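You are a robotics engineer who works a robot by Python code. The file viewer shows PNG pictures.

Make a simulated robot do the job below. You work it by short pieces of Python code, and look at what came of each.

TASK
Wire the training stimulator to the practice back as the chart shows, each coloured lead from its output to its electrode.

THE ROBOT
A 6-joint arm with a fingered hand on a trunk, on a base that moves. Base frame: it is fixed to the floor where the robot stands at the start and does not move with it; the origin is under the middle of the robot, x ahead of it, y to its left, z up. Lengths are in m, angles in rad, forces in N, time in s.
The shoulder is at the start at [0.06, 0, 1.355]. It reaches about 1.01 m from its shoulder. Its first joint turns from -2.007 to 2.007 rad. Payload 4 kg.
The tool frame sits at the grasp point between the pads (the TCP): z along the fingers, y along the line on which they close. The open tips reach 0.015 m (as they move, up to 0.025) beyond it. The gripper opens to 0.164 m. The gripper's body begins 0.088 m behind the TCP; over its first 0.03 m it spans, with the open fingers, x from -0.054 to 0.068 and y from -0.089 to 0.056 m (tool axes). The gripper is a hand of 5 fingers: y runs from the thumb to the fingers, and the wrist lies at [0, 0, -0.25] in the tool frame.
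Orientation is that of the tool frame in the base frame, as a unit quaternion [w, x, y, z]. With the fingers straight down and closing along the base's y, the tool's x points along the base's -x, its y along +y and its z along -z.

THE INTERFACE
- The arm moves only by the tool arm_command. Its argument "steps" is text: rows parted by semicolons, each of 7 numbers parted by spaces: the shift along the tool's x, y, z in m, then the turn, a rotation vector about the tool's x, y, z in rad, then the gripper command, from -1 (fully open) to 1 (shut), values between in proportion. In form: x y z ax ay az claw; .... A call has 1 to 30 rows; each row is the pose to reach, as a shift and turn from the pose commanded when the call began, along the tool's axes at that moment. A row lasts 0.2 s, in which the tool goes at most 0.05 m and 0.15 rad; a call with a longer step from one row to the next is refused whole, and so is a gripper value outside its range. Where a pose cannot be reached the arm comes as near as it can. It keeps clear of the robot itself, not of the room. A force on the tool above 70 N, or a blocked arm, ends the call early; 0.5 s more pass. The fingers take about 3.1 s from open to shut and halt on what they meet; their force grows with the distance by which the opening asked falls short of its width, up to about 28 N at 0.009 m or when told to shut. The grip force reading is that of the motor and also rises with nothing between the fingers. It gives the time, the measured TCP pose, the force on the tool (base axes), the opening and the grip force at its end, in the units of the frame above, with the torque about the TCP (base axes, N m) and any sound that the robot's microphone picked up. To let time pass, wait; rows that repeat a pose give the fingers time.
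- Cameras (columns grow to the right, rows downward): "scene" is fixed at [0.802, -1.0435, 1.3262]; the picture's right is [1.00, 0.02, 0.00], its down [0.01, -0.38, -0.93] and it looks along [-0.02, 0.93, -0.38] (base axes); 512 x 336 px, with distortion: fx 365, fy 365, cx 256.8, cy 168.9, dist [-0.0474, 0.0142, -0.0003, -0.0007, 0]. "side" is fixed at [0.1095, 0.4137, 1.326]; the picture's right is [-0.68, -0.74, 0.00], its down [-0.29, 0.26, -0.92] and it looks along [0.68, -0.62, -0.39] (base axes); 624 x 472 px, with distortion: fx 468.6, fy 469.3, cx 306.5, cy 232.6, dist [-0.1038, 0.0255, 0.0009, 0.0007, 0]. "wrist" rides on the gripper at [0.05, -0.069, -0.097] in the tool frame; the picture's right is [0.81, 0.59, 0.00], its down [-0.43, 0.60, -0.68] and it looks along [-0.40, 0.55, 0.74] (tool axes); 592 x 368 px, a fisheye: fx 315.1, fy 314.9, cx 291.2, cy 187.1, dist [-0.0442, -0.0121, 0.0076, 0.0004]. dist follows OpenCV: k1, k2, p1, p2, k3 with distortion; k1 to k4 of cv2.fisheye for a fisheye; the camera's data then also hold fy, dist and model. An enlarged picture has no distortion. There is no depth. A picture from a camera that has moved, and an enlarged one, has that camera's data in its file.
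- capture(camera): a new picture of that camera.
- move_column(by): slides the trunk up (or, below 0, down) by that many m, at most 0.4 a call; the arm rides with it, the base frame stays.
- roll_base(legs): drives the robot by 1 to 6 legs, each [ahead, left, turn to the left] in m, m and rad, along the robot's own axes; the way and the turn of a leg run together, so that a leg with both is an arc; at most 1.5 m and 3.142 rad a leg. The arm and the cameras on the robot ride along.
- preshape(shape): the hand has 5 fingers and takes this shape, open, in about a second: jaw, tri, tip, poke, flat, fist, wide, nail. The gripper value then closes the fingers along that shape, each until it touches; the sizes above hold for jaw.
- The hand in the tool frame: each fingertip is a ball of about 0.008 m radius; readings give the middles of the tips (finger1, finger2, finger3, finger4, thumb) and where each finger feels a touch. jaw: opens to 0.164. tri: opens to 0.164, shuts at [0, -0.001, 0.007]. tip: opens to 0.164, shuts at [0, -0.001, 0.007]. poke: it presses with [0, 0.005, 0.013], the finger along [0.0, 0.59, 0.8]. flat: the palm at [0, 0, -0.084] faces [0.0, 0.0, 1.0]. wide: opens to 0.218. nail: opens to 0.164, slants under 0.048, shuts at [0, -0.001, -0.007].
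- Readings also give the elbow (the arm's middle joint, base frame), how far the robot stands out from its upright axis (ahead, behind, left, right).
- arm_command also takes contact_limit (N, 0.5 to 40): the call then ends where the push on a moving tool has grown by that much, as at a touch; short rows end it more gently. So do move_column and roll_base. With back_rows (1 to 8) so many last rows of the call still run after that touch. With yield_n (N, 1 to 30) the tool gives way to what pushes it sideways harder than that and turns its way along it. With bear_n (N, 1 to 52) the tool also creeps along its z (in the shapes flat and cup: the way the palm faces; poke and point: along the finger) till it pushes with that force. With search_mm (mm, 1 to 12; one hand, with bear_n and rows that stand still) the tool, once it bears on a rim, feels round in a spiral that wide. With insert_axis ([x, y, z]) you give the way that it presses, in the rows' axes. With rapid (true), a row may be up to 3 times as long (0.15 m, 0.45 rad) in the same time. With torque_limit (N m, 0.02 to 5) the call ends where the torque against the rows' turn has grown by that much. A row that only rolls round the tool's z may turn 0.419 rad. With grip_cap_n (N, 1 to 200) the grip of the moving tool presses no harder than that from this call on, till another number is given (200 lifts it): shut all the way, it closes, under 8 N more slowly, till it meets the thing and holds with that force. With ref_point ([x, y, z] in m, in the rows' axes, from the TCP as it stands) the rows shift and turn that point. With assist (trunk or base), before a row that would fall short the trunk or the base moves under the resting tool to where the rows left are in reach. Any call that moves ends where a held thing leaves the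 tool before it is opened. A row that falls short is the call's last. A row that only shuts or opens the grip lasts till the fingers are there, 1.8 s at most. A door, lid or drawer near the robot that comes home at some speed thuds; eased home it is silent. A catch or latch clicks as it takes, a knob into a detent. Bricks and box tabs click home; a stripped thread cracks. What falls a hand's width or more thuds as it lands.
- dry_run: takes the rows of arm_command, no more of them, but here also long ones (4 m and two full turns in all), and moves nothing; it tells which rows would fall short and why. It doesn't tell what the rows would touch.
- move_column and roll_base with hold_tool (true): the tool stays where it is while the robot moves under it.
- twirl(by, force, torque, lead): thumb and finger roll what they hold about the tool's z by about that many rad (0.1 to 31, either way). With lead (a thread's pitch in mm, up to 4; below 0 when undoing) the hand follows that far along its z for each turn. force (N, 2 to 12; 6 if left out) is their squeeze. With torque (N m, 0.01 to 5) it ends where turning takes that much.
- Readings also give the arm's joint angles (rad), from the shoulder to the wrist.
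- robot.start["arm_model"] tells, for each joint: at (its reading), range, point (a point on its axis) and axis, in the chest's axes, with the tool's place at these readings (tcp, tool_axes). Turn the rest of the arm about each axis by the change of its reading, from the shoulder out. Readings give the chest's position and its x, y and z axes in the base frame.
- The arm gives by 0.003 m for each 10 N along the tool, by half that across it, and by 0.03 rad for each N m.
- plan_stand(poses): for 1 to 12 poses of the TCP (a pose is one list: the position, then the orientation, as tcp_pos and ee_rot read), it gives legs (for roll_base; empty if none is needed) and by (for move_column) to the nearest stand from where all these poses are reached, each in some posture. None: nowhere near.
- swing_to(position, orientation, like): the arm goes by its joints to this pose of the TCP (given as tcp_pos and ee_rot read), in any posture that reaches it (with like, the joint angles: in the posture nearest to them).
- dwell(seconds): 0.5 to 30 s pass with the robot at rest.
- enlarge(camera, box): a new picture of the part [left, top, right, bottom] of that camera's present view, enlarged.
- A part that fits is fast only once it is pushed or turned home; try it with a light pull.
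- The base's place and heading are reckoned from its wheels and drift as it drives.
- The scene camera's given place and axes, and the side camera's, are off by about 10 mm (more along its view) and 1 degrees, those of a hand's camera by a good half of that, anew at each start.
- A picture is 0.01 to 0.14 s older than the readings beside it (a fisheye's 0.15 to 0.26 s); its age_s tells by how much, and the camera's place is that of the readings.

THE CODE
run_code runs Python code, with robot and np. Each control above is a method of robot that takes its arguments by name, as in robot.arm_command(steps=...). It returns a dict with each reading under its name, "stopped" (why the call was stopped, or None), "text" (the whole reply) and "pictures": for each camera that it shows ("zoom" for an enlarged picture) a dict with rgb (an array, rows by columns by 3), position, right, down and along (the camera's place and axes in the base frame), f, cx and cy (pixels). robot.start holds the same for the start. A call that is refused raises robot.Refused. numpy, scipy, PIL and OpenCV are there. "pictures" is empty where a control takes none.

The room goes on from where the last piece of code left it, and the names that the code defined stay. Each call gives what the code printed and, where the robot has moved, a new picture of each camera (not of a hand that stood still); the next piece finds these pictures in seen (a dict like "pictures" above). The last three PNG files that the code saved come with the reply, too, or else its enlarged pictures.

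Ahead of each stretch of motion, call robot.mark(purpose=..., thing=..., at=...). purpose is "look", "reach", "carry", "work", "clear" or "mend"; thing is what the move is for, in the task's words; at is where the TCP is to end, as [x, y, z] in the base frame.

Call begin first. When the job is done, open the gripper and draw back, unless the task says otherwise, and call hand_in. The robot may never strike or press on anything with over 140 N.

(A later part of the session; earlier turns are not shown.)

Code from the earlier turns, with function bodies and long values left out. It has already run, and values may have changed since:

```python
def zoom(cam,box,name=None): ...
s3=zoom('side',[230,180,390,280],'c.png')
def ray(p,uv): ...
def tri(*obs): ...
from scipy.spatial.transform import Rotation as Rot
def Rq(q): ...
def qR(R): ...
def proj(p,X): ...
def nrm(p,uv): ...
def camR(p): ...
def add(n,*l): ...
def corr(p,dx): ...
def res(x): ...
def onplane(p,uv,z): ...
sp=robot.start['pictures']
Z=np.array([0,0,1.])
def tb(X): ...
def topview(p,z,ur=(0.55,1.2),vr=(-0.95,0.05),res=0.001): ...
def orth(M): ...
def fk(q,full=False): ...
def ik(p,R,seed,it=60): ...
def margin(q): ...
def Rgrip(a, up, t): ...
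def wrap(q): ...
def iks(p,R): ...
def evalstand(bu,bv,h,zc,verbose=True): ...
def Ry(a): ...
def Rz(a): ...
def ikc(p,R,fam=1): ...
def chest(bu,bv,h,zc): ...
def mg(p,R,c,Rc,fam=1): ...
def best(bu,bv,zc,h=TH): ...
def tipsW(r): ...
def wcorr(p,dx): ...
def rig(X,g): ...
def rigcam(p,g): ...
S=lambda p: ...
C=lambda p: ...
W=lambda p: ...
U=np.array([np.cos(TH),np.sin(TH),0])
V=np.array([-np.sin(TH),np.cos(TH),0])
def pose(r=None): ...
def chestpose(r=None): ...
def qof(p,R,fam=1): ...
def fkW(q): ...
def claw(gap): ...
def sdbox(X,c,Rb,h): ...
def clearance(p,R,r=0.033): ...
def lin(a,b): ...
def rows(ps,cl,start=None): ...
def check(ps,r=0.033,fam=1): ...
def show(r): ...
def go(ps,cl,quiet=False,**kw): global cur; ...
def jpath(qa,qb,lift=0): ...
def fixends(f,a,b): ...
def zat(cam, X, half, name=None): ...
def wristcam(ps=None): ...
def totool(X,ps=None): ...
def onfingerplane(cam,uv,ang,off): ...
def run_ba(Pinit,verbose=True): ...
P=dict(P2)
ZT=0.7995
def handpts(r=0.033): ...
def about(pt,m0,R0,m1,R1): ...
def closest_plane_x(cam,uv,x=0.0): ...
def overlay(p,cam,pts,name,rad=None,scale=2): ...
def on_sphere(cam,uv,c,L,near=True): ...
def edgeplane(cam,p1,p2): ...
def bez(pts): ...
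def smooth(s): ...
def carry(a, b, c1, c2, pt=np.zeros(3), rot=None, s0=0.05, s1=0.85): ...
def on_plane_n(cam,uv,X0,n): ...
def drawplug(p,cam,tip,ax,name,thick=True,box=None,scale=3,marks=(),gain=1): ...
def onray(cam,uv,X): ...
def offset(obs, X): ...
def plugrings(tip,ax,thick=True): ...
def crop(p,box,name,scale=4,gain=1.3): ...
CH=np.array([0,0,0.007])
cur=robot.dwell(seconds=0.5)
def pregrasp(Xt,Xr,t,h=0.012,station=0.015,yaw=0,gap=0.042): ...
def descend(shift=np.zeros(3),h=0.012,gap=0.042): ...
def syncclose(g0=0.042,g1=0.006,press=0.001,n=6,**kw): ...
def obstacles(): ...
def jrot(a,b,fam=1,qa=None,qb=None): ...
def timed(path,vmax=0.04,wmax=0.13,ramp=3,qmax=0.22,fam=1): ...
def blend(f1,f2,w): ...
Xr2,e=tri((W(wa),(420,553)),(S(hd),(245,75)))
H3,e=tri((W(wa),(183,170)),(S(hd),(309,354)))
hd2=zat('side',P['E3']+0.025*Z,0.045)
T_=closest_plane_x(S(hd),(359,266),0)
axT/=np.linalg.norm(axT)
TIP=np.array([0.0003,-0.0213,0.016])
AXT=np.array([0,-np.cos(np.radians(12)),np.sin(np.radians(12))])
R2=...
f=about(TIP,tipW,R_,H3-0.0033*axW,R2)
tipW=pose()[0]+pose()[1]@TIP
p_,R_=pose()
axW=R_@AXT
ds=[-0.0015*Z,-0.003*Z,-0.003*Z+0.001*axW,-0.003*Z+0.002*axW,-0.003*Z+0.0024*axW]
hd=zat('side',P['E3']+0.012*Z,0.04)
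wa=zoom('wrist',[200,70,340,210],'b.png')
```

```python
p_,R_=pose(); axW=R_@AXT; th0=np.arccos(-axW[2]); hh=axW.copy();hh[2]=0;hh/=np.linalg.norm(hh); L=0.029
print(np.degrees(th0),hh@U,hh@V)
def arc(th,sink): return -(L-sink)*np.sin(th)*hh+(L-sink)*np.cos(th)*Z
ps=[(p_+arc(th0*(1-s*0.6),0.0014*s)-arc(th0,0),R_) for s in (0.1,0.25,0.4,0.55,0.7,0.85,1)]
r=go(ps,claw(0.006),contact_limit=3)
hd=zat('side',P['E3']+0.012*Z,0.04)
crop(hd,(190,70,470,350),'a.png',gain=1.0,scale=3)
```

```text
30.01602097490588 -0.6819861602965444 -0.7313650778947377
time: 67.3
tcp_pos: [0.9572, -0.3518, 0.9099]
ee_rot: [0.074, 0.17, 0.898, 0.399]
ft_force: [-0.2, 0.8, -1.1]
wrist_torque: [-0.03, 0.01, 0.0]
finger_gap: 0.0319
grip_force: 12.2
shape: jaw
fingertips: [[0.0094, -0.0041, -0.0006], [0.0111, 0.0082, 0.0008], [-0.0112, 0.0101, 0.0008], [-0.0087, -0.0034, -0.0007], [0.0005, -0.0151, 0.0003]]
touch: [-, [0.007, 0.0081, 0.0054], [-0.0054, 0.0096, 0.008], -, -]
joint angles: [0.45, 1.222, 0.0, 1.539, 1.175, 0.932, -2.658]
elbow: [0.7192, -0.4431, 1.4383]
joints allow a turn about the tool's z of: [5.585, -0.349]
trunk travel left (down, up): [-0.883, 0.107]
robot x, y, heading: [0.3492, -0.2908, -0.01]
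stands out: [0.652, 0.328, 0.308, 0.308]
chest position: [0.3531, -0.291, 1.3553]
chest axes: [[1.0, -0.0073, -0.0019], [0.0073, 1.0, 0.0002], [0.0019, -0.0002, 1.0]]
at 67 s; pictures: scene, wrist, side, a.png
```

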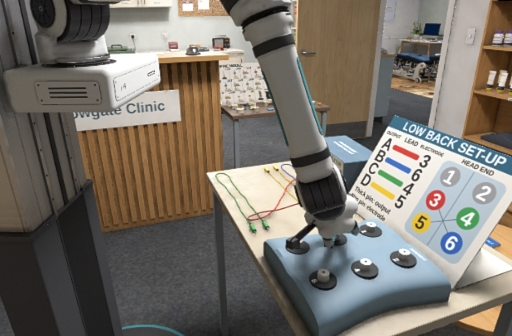

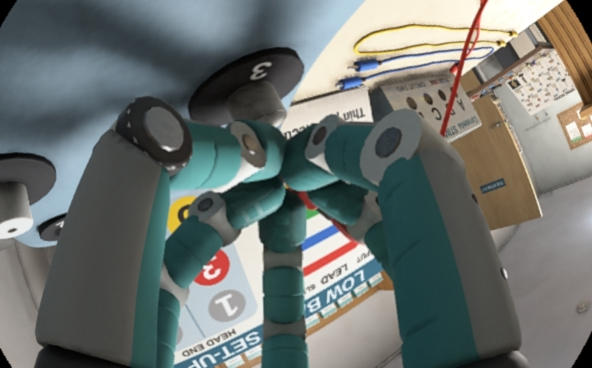

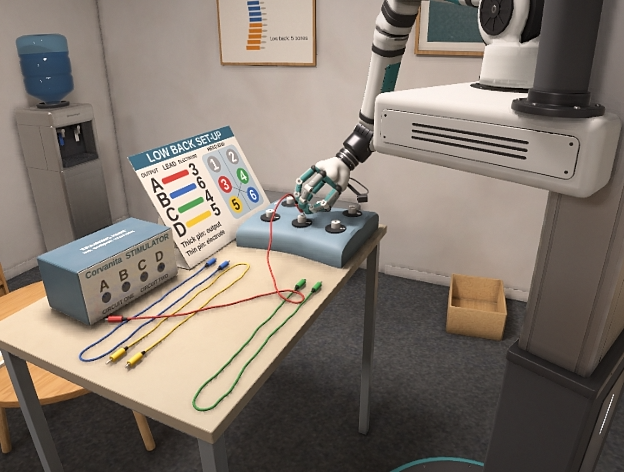

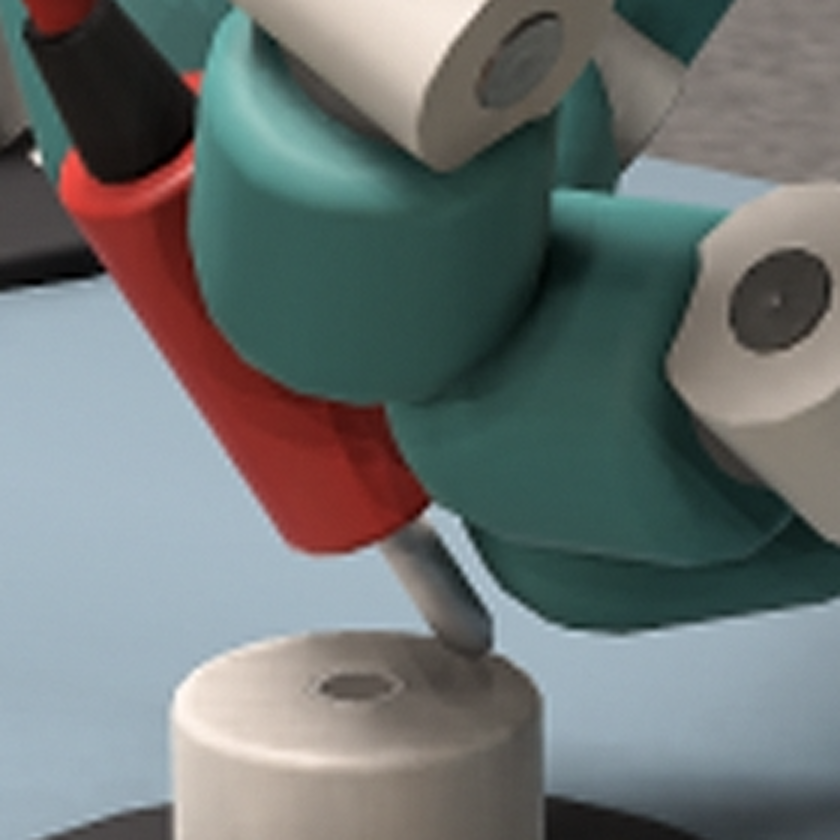

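```python
robot.mark(purpose="mend",thing="red lead's thin plug into electrode 3",at=[float(x) for x in pose()[0]-0.015*Z])
p_,R_=pose(); dback=-(arc(th0*0.4,0.0014)-arc(th0,0)); print(dback@hh,dback[2])
mouth=dback-0.0024*axW
ds=[0.4*mouth+0.001*Z,0.85*mouth+0.0013*Z,mouth+0.0008*Z,mouth,mouth+0.0012*axW,mouth+0.0024*axW,mouth+0.003*axW]
r=go([(p_+d,R_) for d in ds],claw(0.006),contact_limit=2,quiet=True); print(r['stopped'],r['ft_force'],r.get('touch'),r['tcp_pos'])
hd=zat('side',P['E3']+0.012*Z,0.04)
crop(hd,(190,70,470,350),'a.png',gain=1.0,scale=3)
```

```text
-0.008765639820994145 -0.001885550533904632
None [-0.1, -0.1, 1.5] [[0.0058, -0.0037, 0.0035], [0.0066, 0.0084, 0.0065], [-0.0059, 0.009, 0.0075], [-0.0063, -0.0035, 0.004], None] [0.9601, -0.3445, 0.9084]
at 69 s; pictures: scene, wrist, side, a.png
```

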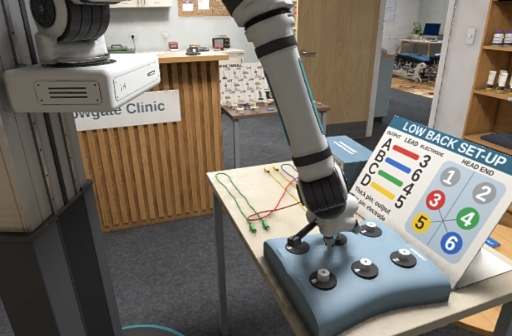

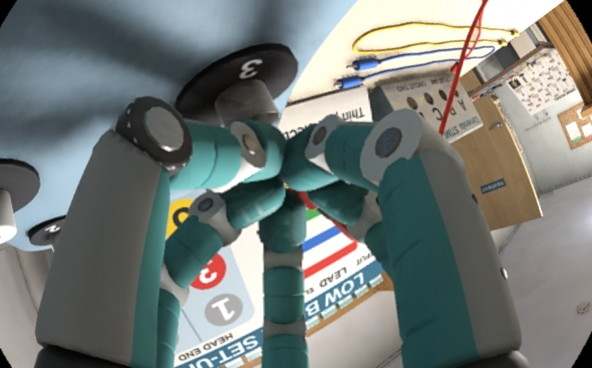

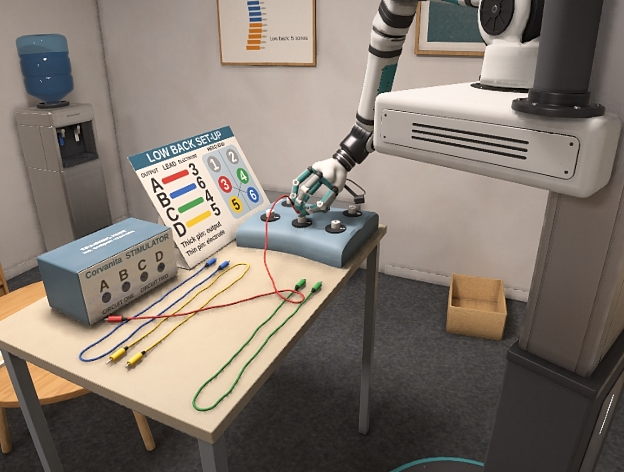

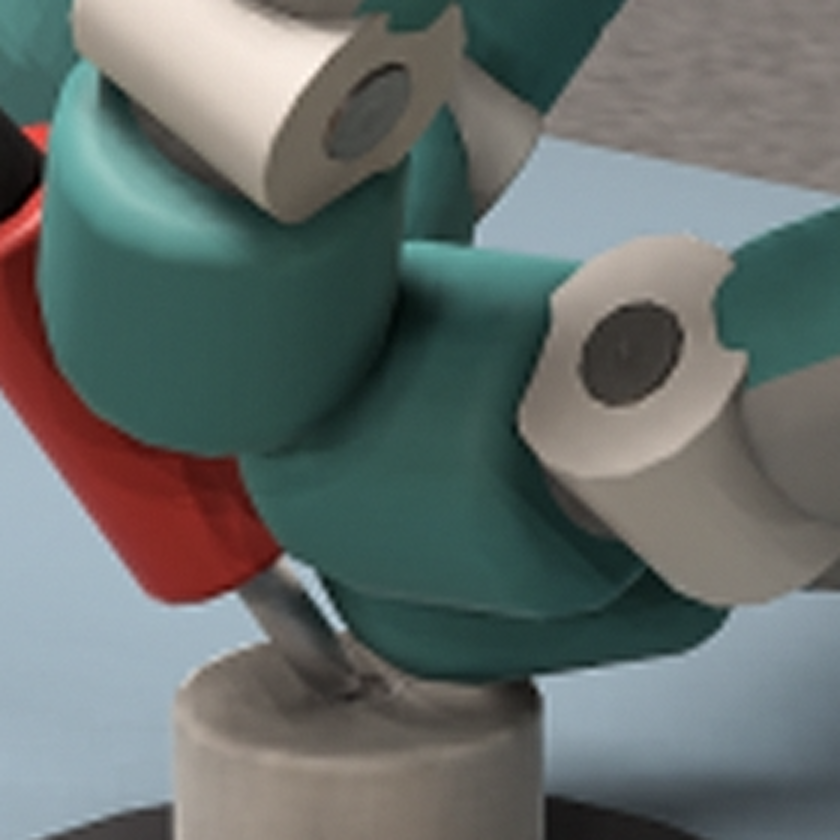

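```python
p_,R_=pose()
ds=[0.0007,0.0018,0.003,0.0042,0.0054,0.0066,0.0075]
r=go([(p_+d*hh,R_) for d in ds],claw(0.006),bear_n=1.8,insert_axis=[float(x) for x in R_.T@(-Z)],quiet=True); print(r['stopped'],r['ft_force'],r.get('touch'),(pose()[0]-p_)@hh,(pose()[0]-p_)[2])
hd=zat('side',P['E3']+0.012*Z,0.04)
crop(hd,(190,70,470,350),'a.png',gain=1.0,scale=3)
```

```text
None [-0.1, -1.5, 1.3] [None, None, None, None, [0.0001, -0.0224, 0.011]] 0.007595614398231488 -0.0025999999999999357
at 73 s; pictures: scene, wrist, side, a.png
```

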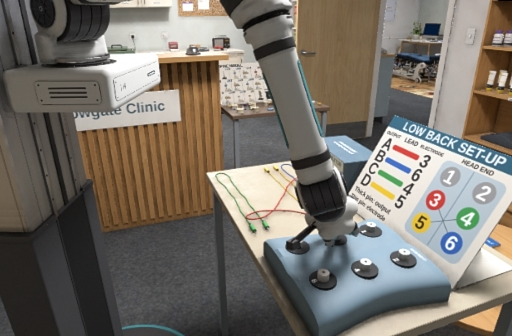

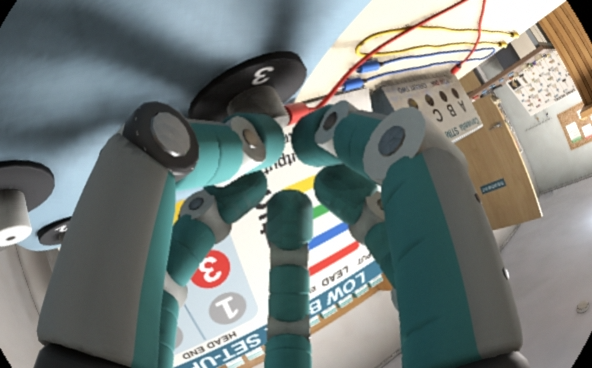

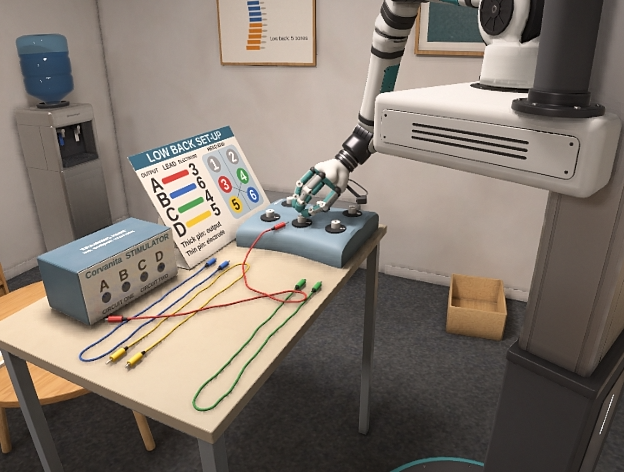

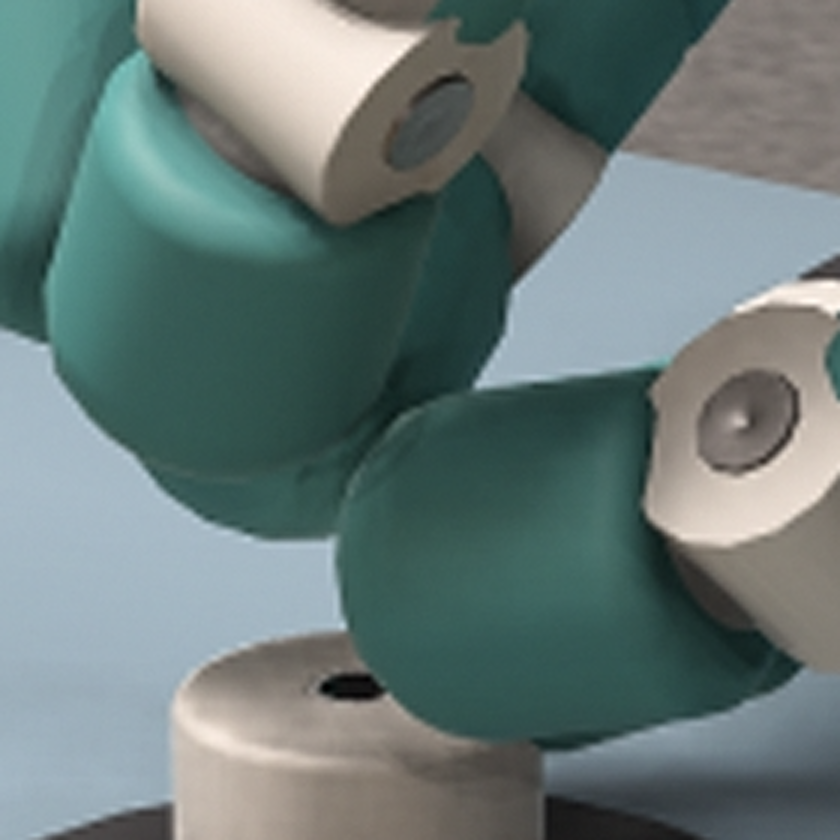

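```python
print(cur['text'])
Xg=onplane(S(sp['side']),(278,227),ZT+0.06); print(tb(Xg))
hd=zat('side',Xg,0.07,'a.png'); wa=zoom('wrist',[230,50,390,190],'b.png'); hs=zat('scene',Xg,0.1,'c.png')
```

```text
time: 73.3
tcp_pos: [0.9574, -0.3516, 0.9058]
ee_rot: [0.075, 0.169, 0.898, 0.399]
ft_force: [-0.1, -1.5, 1.3]
wrist_torque: [-0.01, 0.01, -0.02]
finger_gap: 0.0199
grip_force: 0.1
shape: jaw
fingertips: [[0.0151, -0.005, 0.0057], [0.0109, 0.0152, 0.0056], [-0.0105, 0.0144, 0.0053], [-0.016, -0.0049, 0.0061], [0.0004, -0.0154, 0.0055]]
touch: [-, -, -, -, [0.0001, -0.0224, 0.011]]
joint angles: [0.445, 1.23, 0.0, 1.531, 1.178, 0.93, -2.66]
elbow: [0.7203, -0.4421, 1.4369]
joints allow a turn about the tool's z of: [5.585, -0.349]
trunk travel left (down, up): [-0.883, 0.107]
robot x, y, heading: [0.3492, -0.2908, -0.01]
stands out: [0.654, 0.328, 0.308, 0.308]
chest position: [0.3528, -0.291, 1.3554]
chest axes: [[1.0, -0.0074, -0.0016], [0.0074, 1.0, 0.0002], [0.0016, -0.0002, 1.0]]
[ 0.8115 -0.6339  0.06  ]
at 74 s; pictures: a.png, b.png, c.png
```

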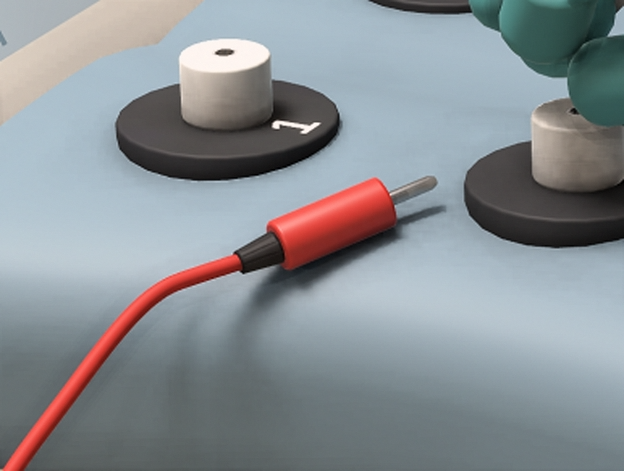

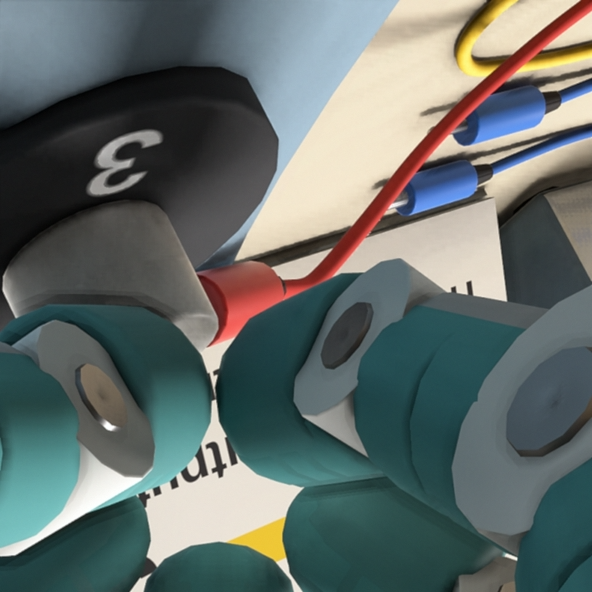

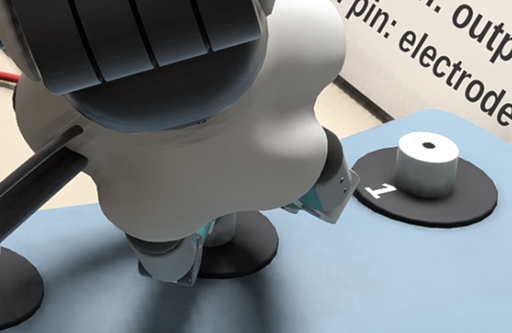

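```python
Xr,e=tri((S(hd),(240,263)),(W(wa),(285,289))); print('relief end',tb(Xr),e)
Xk,e=tri((S(hd),(165,285)),(W(wa),(322,276))); print('kink',tb(Xk),e)
for near in (True,False):
    Xt=on_sphere(S(hd),(435,181),Xr,0.052,near); print('tip',tb(Xt))
# outline of the back from earlier pictures
for nm,cam,uvs in (('left foot',S(s3),[(26,298),(100,307),(170,317),(240,336),(330,361),(433,386)]),):
    print(nm,[tb(onplane(cam,uv,ZT))[:2].round(3).tolist() for uv in uvs])
cu=onplane(S(s3),(433,386),ZT)
print('end profile',[tb(on_plane_n(S(s3),uv,cu,U))[1:].round(3).tolist() for uv in [(433,386),(434,330),(440,310),(455,285),(480,258),(505,238),(520,225),(545,195),(570,174),(579,178),(579,222)]])
print('disc 3 rim',tb(on_plane_n(S(hd),(465,185),P['E3'],np.array([0.68,-0.62,0])))-tb(P['E3']), tb(on_plane_n(S(hd),(465,205),P['E3'],np.array([0.68,-0.62,0])))-tb(P['E3']))
print(tb(P['E1']),tb(P['E3']),tb(P['E5']))
```

```text
relief end [ 0.8203 -0.6154  0.0583] [0.0004098481778543377, 0.00040984817785455095]
kink [ 0.8306 -0.5999  0.0557] [0.0017373152227031117, 0.0017373152227030955]
tip [ 0.7754 -0.6266  0.082 ]
tip [ 0.7922 -0.6582  0.0677]
left foot [[0.921, -0.6], [0.867, -0.608], [0.816, -0.614], [0.761, -0.607], [0.692, -0.598], [0.621, -0.593]]
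end profile [[-0.593, -0.0], [-0.593, 0.038], [-0.602, 0.047], [-0.627, 0.054], [-0.671, 0.054], [-0.719, 0.05], [-0.75, 0.047], [-0.802, 0.05], [-0.86, 0.046], [-0.883, 0.034], [-0.889, -0.003]]
disc 3 rim [ 0.0238  0.0116 -0.0182] [ 0.0239  0.0117 -0.0233]
[ 0.8579 -0.6763  0.0838] [ 0.7636 -0.6756  0.0836] [ 0.6689 -0.6739  0.0835]
at 74 s; pictures: none, as the robot has not moved
```

```python
Xt=on_sphere(S(hd),(435,181),Xr,0.052,False)
a=(Xt-Xr)/np.linalg.norm(Xt-Xr)
upv=Z-a*a[2]; upv/=np.linalg.norm(upv)
for ro in (0.25,-0.25): print(ro,Rot.from_rotvec(a*ro).apply(upv)@np.stack([U,V,Z],1))
ro=0.25 if Rot.from_rotvec(a*0.25).apply(upv)@U<Rot.from_rotvec(-a*0.25).apply(upv)@U else -0.25
upv=Rot.from_rotvec(a*ro).apply(upv)
Rg=Rgrip(a,upv,np.radians(38)); MID=np.array([0,0.0233,0.0065])
pre=(Xr+0.014*a+0.018*upv-Rg@MID,Rg); print(qof(*pre),margin(qof(*pre)))
st_=pose()
rot=blend(lambda s:lin(st_,pre)(s)[1],jrot(st_,pre),0.5)
f=carry(st_,pre,0.07*Z,0.05*Z,CH,rot=rot,s0=0.08,s1=0.92)
ps=timed(f,vmax=0.03,wmax=0.13,qmax=0.26); check(ps[2:],0.029)
```

```text
0.25 [-0.1106  0.2825  0.9529]
-0.25 [0.3031 0.011  0.9529]
[-0.3429  1.3612  0.      1.2632 -0.9737  1.1044 -0.2363] [1.6119 1.3441 1.2283 1.8886 0.3093 2.7657]
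rows 17 min margin [1.5534 1.3441 1.0175 1.8388 0.3086 0.5286] min|j5| 0.84 max dq [0.0577 0.0459 0.0242 0.1588 0.0376 0.1799]
{'table': 0.0633, 'stim': 0.1163, 'chart': 0.103, 'back': -0.0006, 'E1': 0.0329, 'E2': 0.0878, 'E3': 0.0202, 'E4': 0.0625, 'E5': 0.058, 'E6': 0.0655} end q [-0.3429  1.3612  1.2632 -0.9737  1.1044 -0.2363]
at 74 s; pictures: none, as the robot has not moved
```

```python
robot.mark(purpose="mend",thing="red lead's thin plug",at=[float(x) for x in pre[0]-0.018*upv])
r=go(ps,[claw(0.02)]*3+[claw(0.042)]*(len(ps)-3),grip_cap_n=6)
wa=zoom('wrist',[250,110,430,290],'a.png')
hs=zat('scene',Xr+0.02*a+0.008*Z,0.06,'b.png'); hd=zat('side',Xr+0.02*a+0.008*Z,0.06,'c.png')
print(proj(W(wa),np.array([Xt,Xr])),proj(C(hs),np.array([Xt,Xr])))
```

```text
time: 78.3
tcp_pos: [0.9774, -0.2876, 0.8977]
ee_rot: [0.078, 0.121, 0.897, -0.418]
ft_force: [-0.7, -0.6, 0.6]
wrist_torque: [0.01, -0.03, 0.03]
finger_gap: 0.0407
grip_force: 0.1
shape: jaw
fingertips: [[0.0272, -0.0091, 0.0066], [0.0169, 0.0235, 0.0062], [-0.017, 0.0226, 0.0063], [-0.0267, -0.0095, 0.0071], [0.0003, -0.0293, 0.0073]]
joint angles: [-0.344, 1.36, 0.0, 1.264, -0.972, 1.105, -0.241]
elbow: [0.7445, -0.176, 1.3908]
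joints allow a turn about the tool's z of: [3.142, -2.618]
trunk travel left (down, up): [-0.883, 0.107]
robot x, y, heading: [0.3492, -0.2908, -0.01]
stands out: [0.688, 0.328, 0.308, 0.308]
chest position: [0.3537, -0.2891, 1.3542]
chest axes: [[1.0, -0.0073, -0.0021], [0.0073, 1.0, -0.0016], [0.0021, 0.0016, 1.0]]
[[130.351   71.3872]
 [275.8372 352.163 ]] [[250.7808 245.7684]
 [251.9706 168.4041]]
at 78 s; pictures: scene, wrist, side, a.png, b.png, c.png
```

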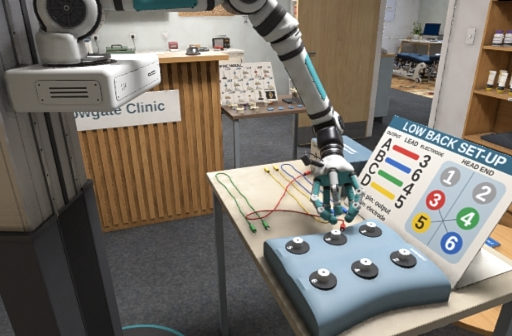

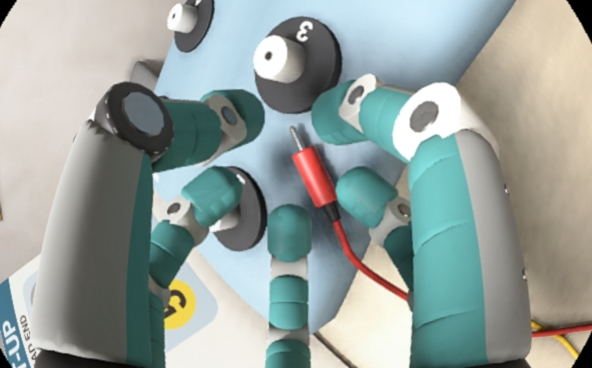

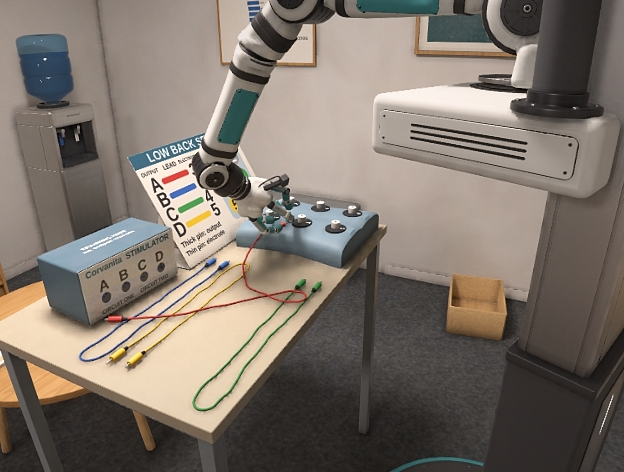

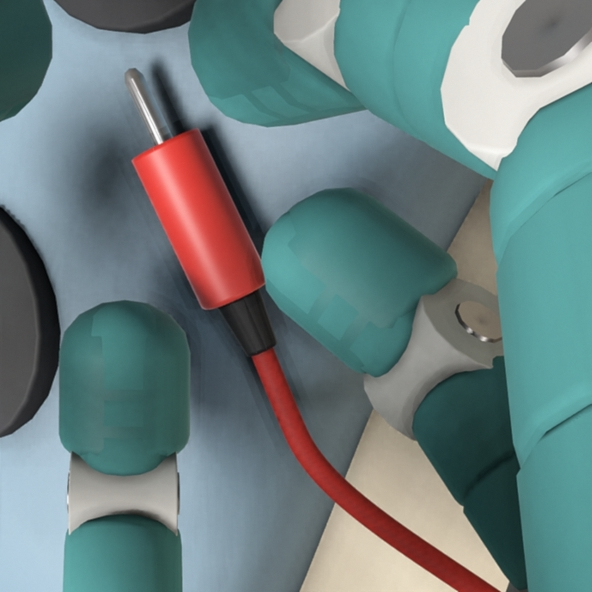

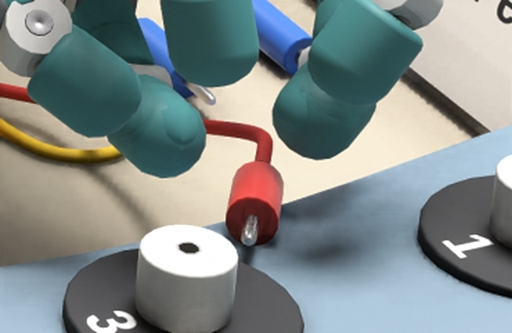

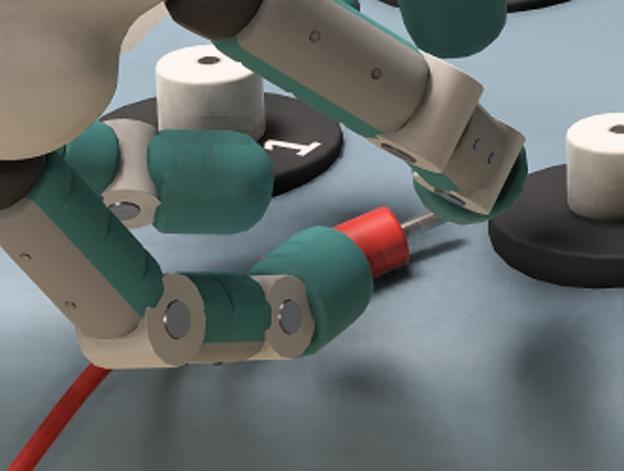

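```python
Xt,e1=tri((W(wa),(131,70)),(C(hs),(248,239))); Xr2=onray(W(wa),(263,351),Xr); print(tb(Xt),e1,tb(Xr2),np.linalg.norm(Xt-Xr2))
a=(Xt-Xr2)/np.linalg.norm(Xt-Xr2); p_,R_=pose(); upv=np.cross(R_[:,0],a); upv*=np.sign(upv[2])/np.linalg.norm(upv); lat=np.cross(upv,a)
m=p_+R_@MID; tgtm=Xr2+0.0135*a; d=tgtm-m; print('move a,lat,up',d@a,d@lat,d@upv)
dh=d-upv*(d@upv); h=-(d@upv)
ds=[0.3*h,0.62*h,h-0.004,h-0.002,h-0.0005,h+0.001]
r=go([(p_-upv*x+dh*min(1,x/(0.6*h)),R_) for x in ds],claw(0.042),contact_limit=2.5,quiet=True)
m=pose()[0]+pose()[1]@MID; print(r['stopped'],r.get('touch'),'mid rel plug',(m-Xr2)@a,(m-Xr2)@lat,(m-Xr2)@upv)
wa=zoom('wrist',[250,110,430,290],'a.png')
hs=zat('scene',Xr+0.02*a+0.008*Z,0.06,'b.png')
```

```text
[ 0.7917 -0.6573  0.069 ] [0.00017883947660418106, 0.00017883947660407833] [ 0.8211 -0.6171  0.0593] 0.05074447810987455
move a,lat,up 0.0028619059253014484 0.0002349234925780844 -0.01659160788437192
None [None, [0.0117, 0.0223, 0.0147], None, None, None] mid rel plug 0.014447885968348898 -0.000917638719108553 -0.0003278893199347661
at 80 s; pictures: scene, wrist, side, a.png, b.png
```

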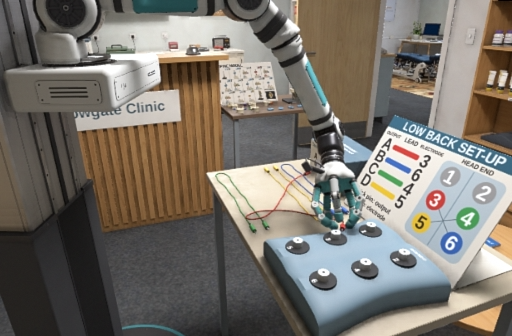

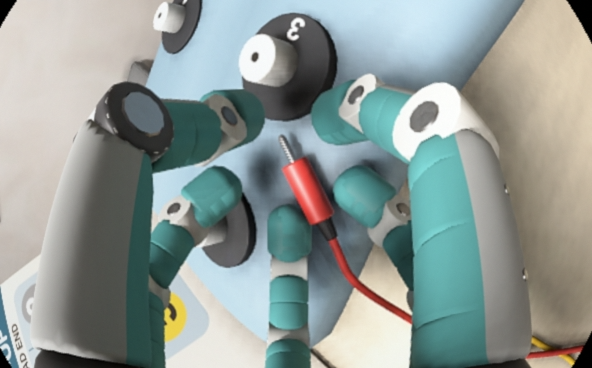

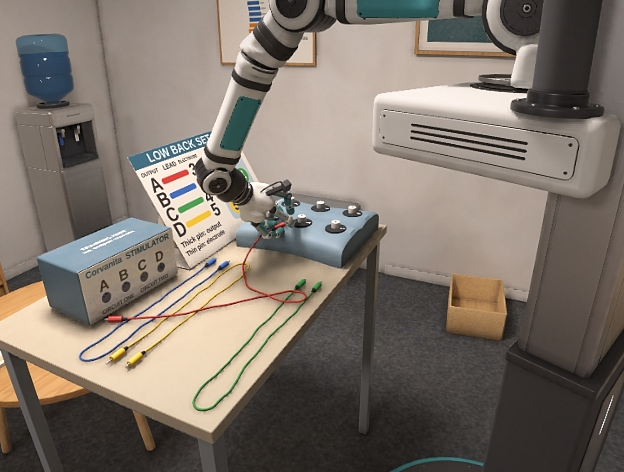

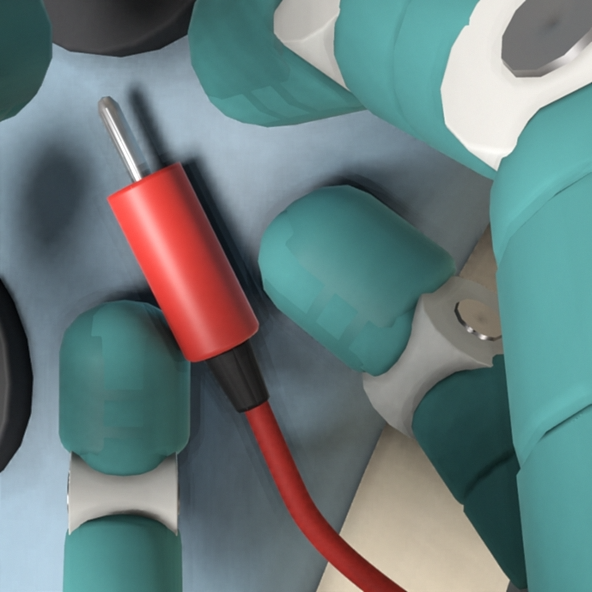

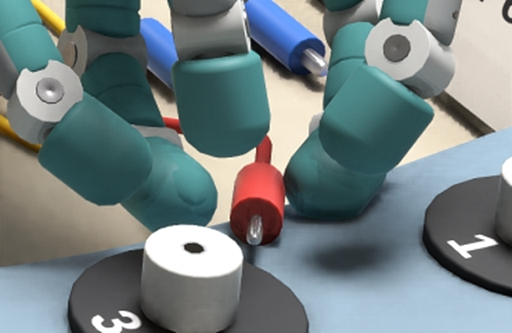

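```python
p_,R_=pose(); m=p_+R_@MID
Rn_=Rot.from_rotvec(-a*np.sign(ro)*np.radians(8)).as_matrix()@R_
gs=[0.037,0.032,0.027,0.022,0.018]; ps=[]
for i,g in enumerate(gs):
    s=min(1,(i+1)/3); R=lin((m,R_),(m,Rn_))(s)[1]; mm=m-0.0025*a*s+0.0004*upv*s+0.0005*lat*s
    ps.append((mm-R@np.array([0,0.809*(0.008+g/2),0.0065]),R))
r=go(ps+[ps[-1]]*2,[claw(g) for g in gs]+[claw(0.018)]*2,contact_limit=6)
wa=zoom('wrist',[230,110,410,290],'a.png')
hs=zat('scene',Xr+0.02*a+0.008*Z,0.06,'b.png')
```

```text
time: 82.8
tcp_pos: [0.9842, -0.2891, 0.8748]
ee_rot: [0.011, 0.107, 0.905, -0.412]
ft_force: [0.4, -0.8, -0.1]
mean force: [-0.17, -0.08, 1.15]
wrist_torque: [0.01, -0.01, -0.05]
finger_gap: 0.0297
grip_force: 5.7
shape: jaw
fingertips: [[0.014, -0.0055, 0.0018], [0.0108, 0.0116, 0.0025], [-0.0122, 0.0122, 0.0025], [-0.0136, -0.0045, 0.0017], [0.0006, -0.0154, 0.0041]]
touch: [-, [0.0046, 0.0138, 0.0047], [-0.0061, 0.0136, 0.0052], -, -]
joint angles: [-0.318, 1.47, 0.0, 1.063, -0.843, 1.185, -0.457]
elbow: [0.7478, -0.1836, 1.3512]
joints allow a turn about the tool's z of: [3.316, -2.443]
trunk travel left (down, up): [-0.883, 0.107]
robot x, y, heading: [0.3492, -0.2908, -0.01]
stands out: [0.707, 0.328, 0.308, 0.308]
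chest position: [0.3537, -0.2891, 1.3542]
chest axes: [[1.0, -0.0073, -0.0021], [0.0073, 1.0, -0.0016], [0.0021, 0.0016, 1.0]]
at 83 s; pictures: scene, wrist, side, a.png, b.png
```

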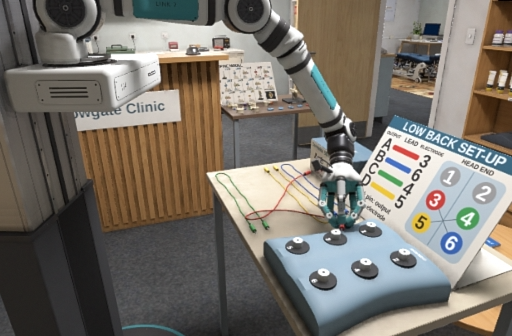

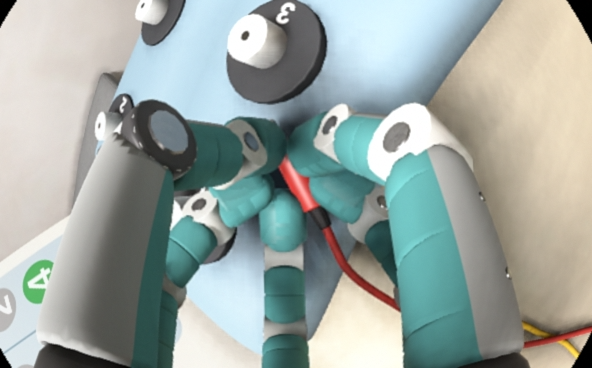

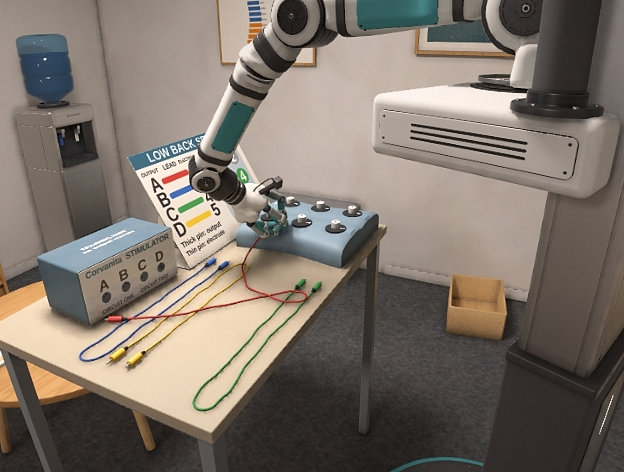

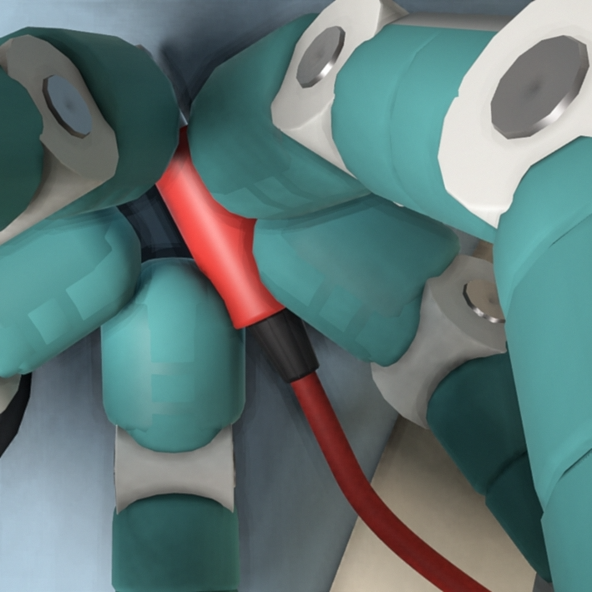

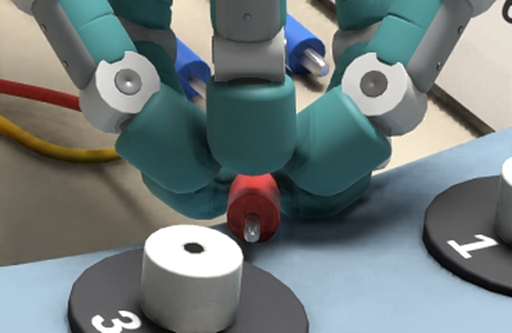

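```python
robot.mark(purpose="carry",thing="red lead's thin plug to electrode 3",at=[float(x) for x in P['E3']+0.04*Z])
p_,R_=pose()
r=go([(p_+Z*d,R_) for d in (0.004,0.014,0.026,0.035)],claw(0.018))
wa=zoom('wrist',[230,90,410,270],'a.png')
hs=zat('scene',Xr+0.02*a+0.04*Z,0.06,'b.png'); hd=zat('side',Xr+0.02*a+0.04*Z,0.06,'c.png')
```

```text
time: 84.8
tcp_pos: [0.9828, -0.2874, 0.9112]
ee_rot: [0.012, 0.107, 0.905, -0.412]
ft_force: [0.0, 1.1, 0.0]
wrist_torque: [-0.01, -0.02, -0.06]
finger_gap: 0.0226
grip_force: 5.9
shape: jaw
fingertips: [[0.0111, -0.004, 0.0027], [0.01, 0.0105, 0.0039], [-0.0116, 0.0116, 0.0032], [-0.0114, -0.0046, 0.0022], [-0.0003, -0.0142, 0.0032]]
touch: [-, [0.0055, 0.0102, 0.0082], [-0.0062, 0.0113, 0.0081], -, -]
joint angles: [-0.319, 1.37, 0.0, 1.162, -0.841, 1.187, -0.457]
elbow: [0.7493, -0.1853, 1.3873]
joints allow a turn about the tool's z of: [3.316, -2.443]
trunk travel left (down, up): [-0.883, 0.107]
robot x, y, heading: [0.3492, -0.2908, -0.01]
stands out: [0.706, 0.328, 0.308, 0.308]
chest position: [0.3537, -0.2891, 1.3542]
chest axes: [[1.0, -0.0073, -0.0022], [0.0073, 1.0, -0.0016], [0.0022, 0.0016, 1.0]]
at 85 s; pictures: scene, wrist, side, a.png, b.png, c.png
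```

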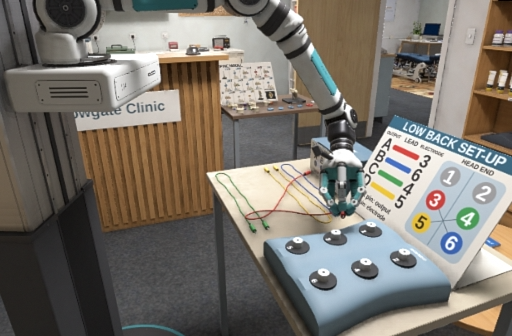

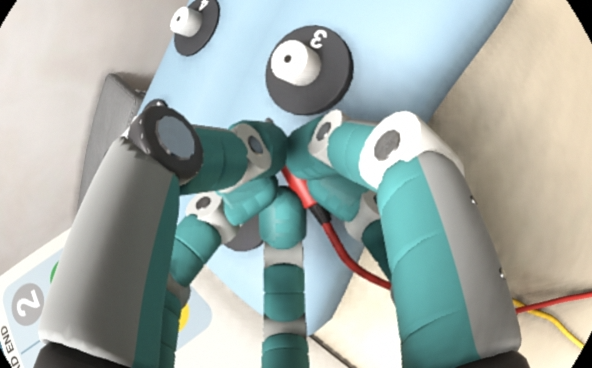

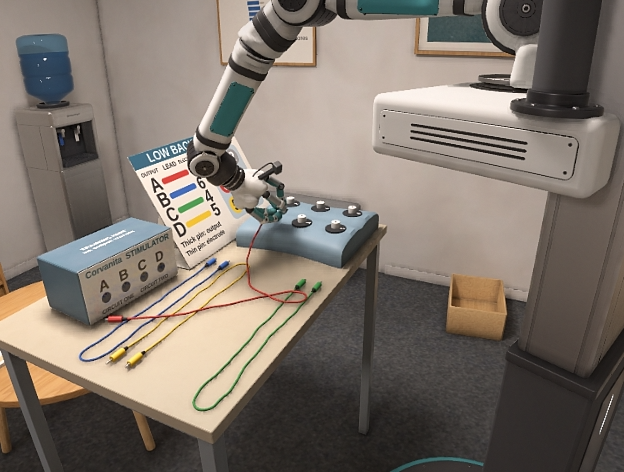

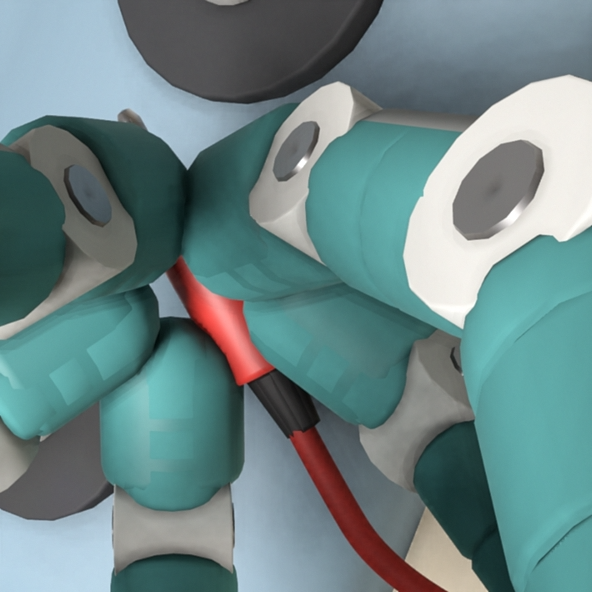

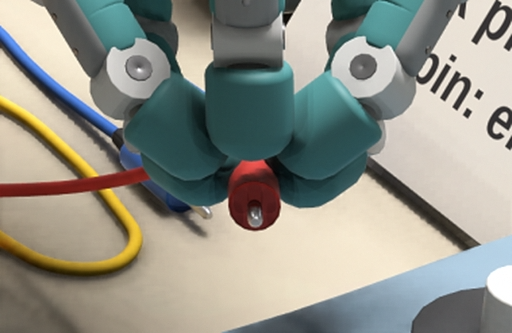

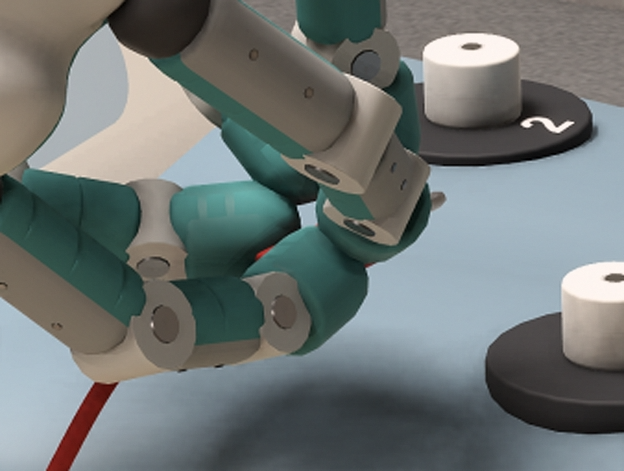

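```python
X,e=tri((W(wa),(124,114)),(C(hs),(256,220)),(S(hd),(442,198))); T_=totool(X); print('tip',T_,e)
for xx in (0,0.001):
    Xr3=closest_plane_x(W(wa),(303,427),xx); Xt3=closest_plane_x(W(wa),(124,114),xx); print(xx,Xt3,Xr3,np.linalg.norm(Xt3-Xr3),np.degrees(np.arctan2((Xt3-Xr3)[2],-(Xt3-Xr3)[1])))
Xr3=closest_plane_x(W(wa),(303,427),0); ax=(T_-Xr3); print(np.linalg.norm(ax)); ax/=np.linalg.norm(ax); print(ax,np.degrees(np.arctan2(ax[2],-ax[1])))
for nm,c in zip(['f1','f2','f3','f4','th'],np.array(cur['fingertips'])):
    v=c-T_; s=v@ax; perp=v-s*ax; print(nm,'from tip',round(-s,4),'perp',perp.round(4),round(np.linalg.norm(perp),4))
drawplug(hs,C(hs),onray(C(hs),(256,220),X),pose()[1]@ax,'a.png',thick=False,box=(150,110,350,250),scale=5)
```

```text
tip [-0.0006 -0.0147  0.0292] [0.0005845969532612802, 0.00036328410174252246, 0.0006762355693883509]
0 [ 0.     -0.016   0.0261] [0.     0.026  0.0002] 0.04935996759162631 31.70323379318134
0.001 [ 0.001  -0.017   0.0237] [ 0.001   0.0241 -0.0017] 0.0482989448915157 31.70323379318133
0.04997643926134235
[-0.0128 -0.8144  0.5802] 35.46804771467114
f1 from tip 0.0242 perp [ 0.0114 -0.009  -0.0124] 0.0191
f2 from tip 0.0353 perp [ 0.0102 -0.0036 -0.0048] 0.0118
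f3 from tip 0.0364 perp [-0.0114 -0.0033 -0.0049] 0.0128
f4 from tip 0.0237 perp [-0.0111 -0.0092 -0.0132] 0.0195
th from tip 0.0155 perp [ 0.0001 -0.0121 -0.017 ] 0.0208
at 85 s; pictures: a.png
```

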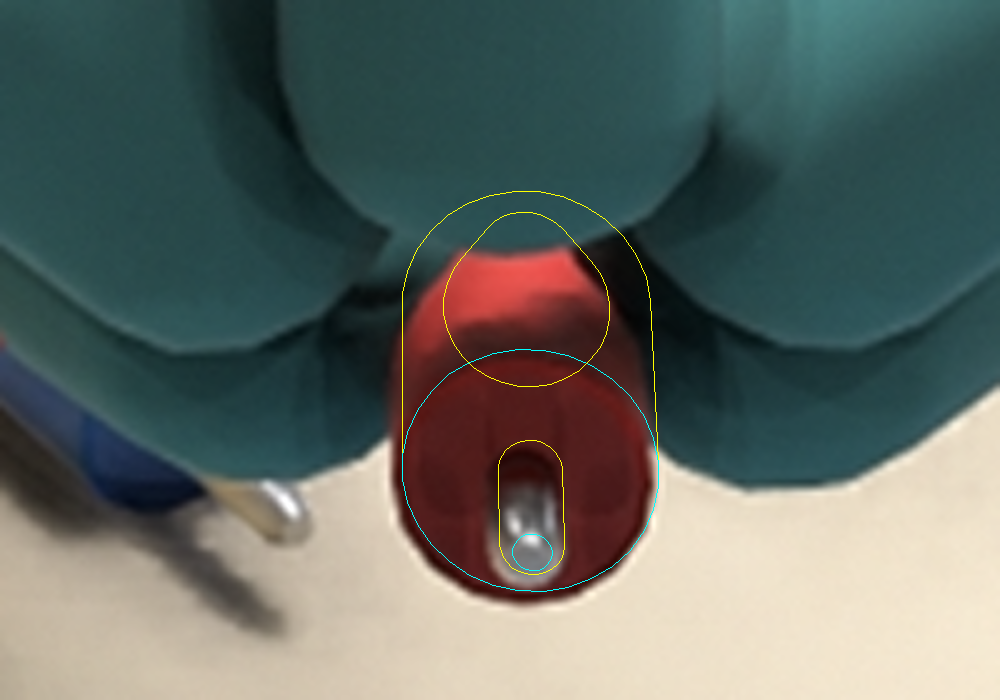

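```python
TIP=np.array([-0.0003,-0.0152,0.028]); AXT=np.array([0,-np.cos(np.radians(35)),np.sin(np.radians(35))])
TB=np.stack([U,V,Z],1)
def azv(d): return np.cos(np.radians(d))*U+np.sin(np.radians(d))*V
def rollfirst(R0,R1,AX,lead=0.55,delay=0.18):
    a0=R0@AX; a1=R1@AX; k=np.cross(a0,a1); ang=np.arctan2(np.linalg.norm(k),a0@a1); k/=np.linalg.norm(k)
    Rr=(Rot.from_rotvec(k*ang).as_matrix()@R0).T@R1; rho=Rot.from_matrix(Rr).as_rotvec()@AX
    print('swing',np.degrees(ang).round(),'roll',np.degrees(rho).round())
    def g(s):
        sr=np.clip(s/lead,0,1); sr=1-(1-sr)**1.5; sp_=np.clip((s-delay)/(1-delay),0,1); sp_=sp_**1.3
        return Rot.from_rotvec(k*ang*sp_).as_matrix()@R0@Rot.from_rotvec(AX*rho*sr).as_matrix()
    return g
st_=pose()
R3=Rgrip(-Z,azv(130),np.radians(36)); pre3=(H3+0.015*Z-R3@TIP,R3); print(qof(*pre3))
rot=rollfirst(st_[1],R3,AXT,0.75,0.15)
f=carry(st_,pre3,0.05*Z,0.05*Z,TIP,rot=rot,s0=0.02,s1=0.97)
ps=timed(f,vmax=0.03,wmax=0.11); check(ps,0.016)
print(np.array([np.r_[tb(p+R@TIP),(R@AXT)@TB,R[2,0],qof(p,R)[4:]] for p,R in ps])[::2].round(2))
```

```text
[-0.1349  1.0994  0.      2.0715 -2.5315  0.9676 -3.1175]
swing 104.0 roll 99.0
rows 30 min margin [ 1.5446  1.3518  0.4864  0.3309  0.0893 -0.1327] min|j5| 0.97 max dq [0.0439 0.04   0.0853 0.1164 0.0573 6.214 ]
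{'table': 0.0672, 'stim': 0.1267, 'chart': 0.1091, 'back': 0.0267, 'E1': 0.0402, 'E2': 0.1366, 'E3': 0.0199, 'E4': 0.1025, 'E5': 0.044, 'E6': 0.1115} end q [-0.1349  1.0994  2.0715 -2.5315  0.9676 -3.1175]
[[ 0.79 -0.66  0.11 -0.54 -0.81  0.23 -0.13 -0.86  1.18 -0.43]
 [ 0.79 -0.66  0.12 -0.54 -0.81  0.23 -0.26 -0.98  1.1  -0.24]
 [ 0.79 -0.66  0.13 -0.54 -0.81  0.23 -0.45 -1.21  1.05  0.11]
 [ 0.79 -0.66  0.13 -0.54 -0.81  0.21 -0.63 -1.44  1.06  0.45]
 [ 0.79 -0.66  0.13 -0.55 -0.82  0.12 -0.77 -1.64  1.09  0.8 ]
 [ 0.78 -0.66  0.14 -0.56 -0.83  0.01 -0.88 -1.79  1.15  1.11]
 [ 0.78 -0.66  0.14 -0.56 -0.82 -0.11 -0.95 -1.89  1.22  1.4 ]
 [ 0.78 -0.66  0.14 -0.54 -0.8  -0.25 -0.96 -1.93  1.28  1.65]
 [ 0.78 -0.67  0.14 -0.52 -0.76 -0.4  -0.91 -1.94  1.32  1.87]
 [ 0.77 -0.67  0.14 -0.47 -0.68 -0.56 -0.82 -1.93  1.32  2.09]
 [ 0.77 -0.67  0.13 -0.41 -0.58 -0.7  -0.69 -1.92  1.27  2.29]
 [ 0.77 -0.67  0.13 -0.32 -0.44 -0.84 -0.53 -2.    1.17  2.49]
 [ 0.77 -0.67  0.12 -0.21 -0.28 -0.94 -0.34 -2.15  1.07  2.72]
 [ 0.76 -0.67  0.11 -0.09 -0.11 -0.99 -0.14 -2.36  0.99  2.98]
 [ 0.76 -0.67  0.1  -0.02  0.   -1.   -0.01 -2.52  0.97 -3.13]]
at 85 s; pictures: none, as the robot has not moved
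```

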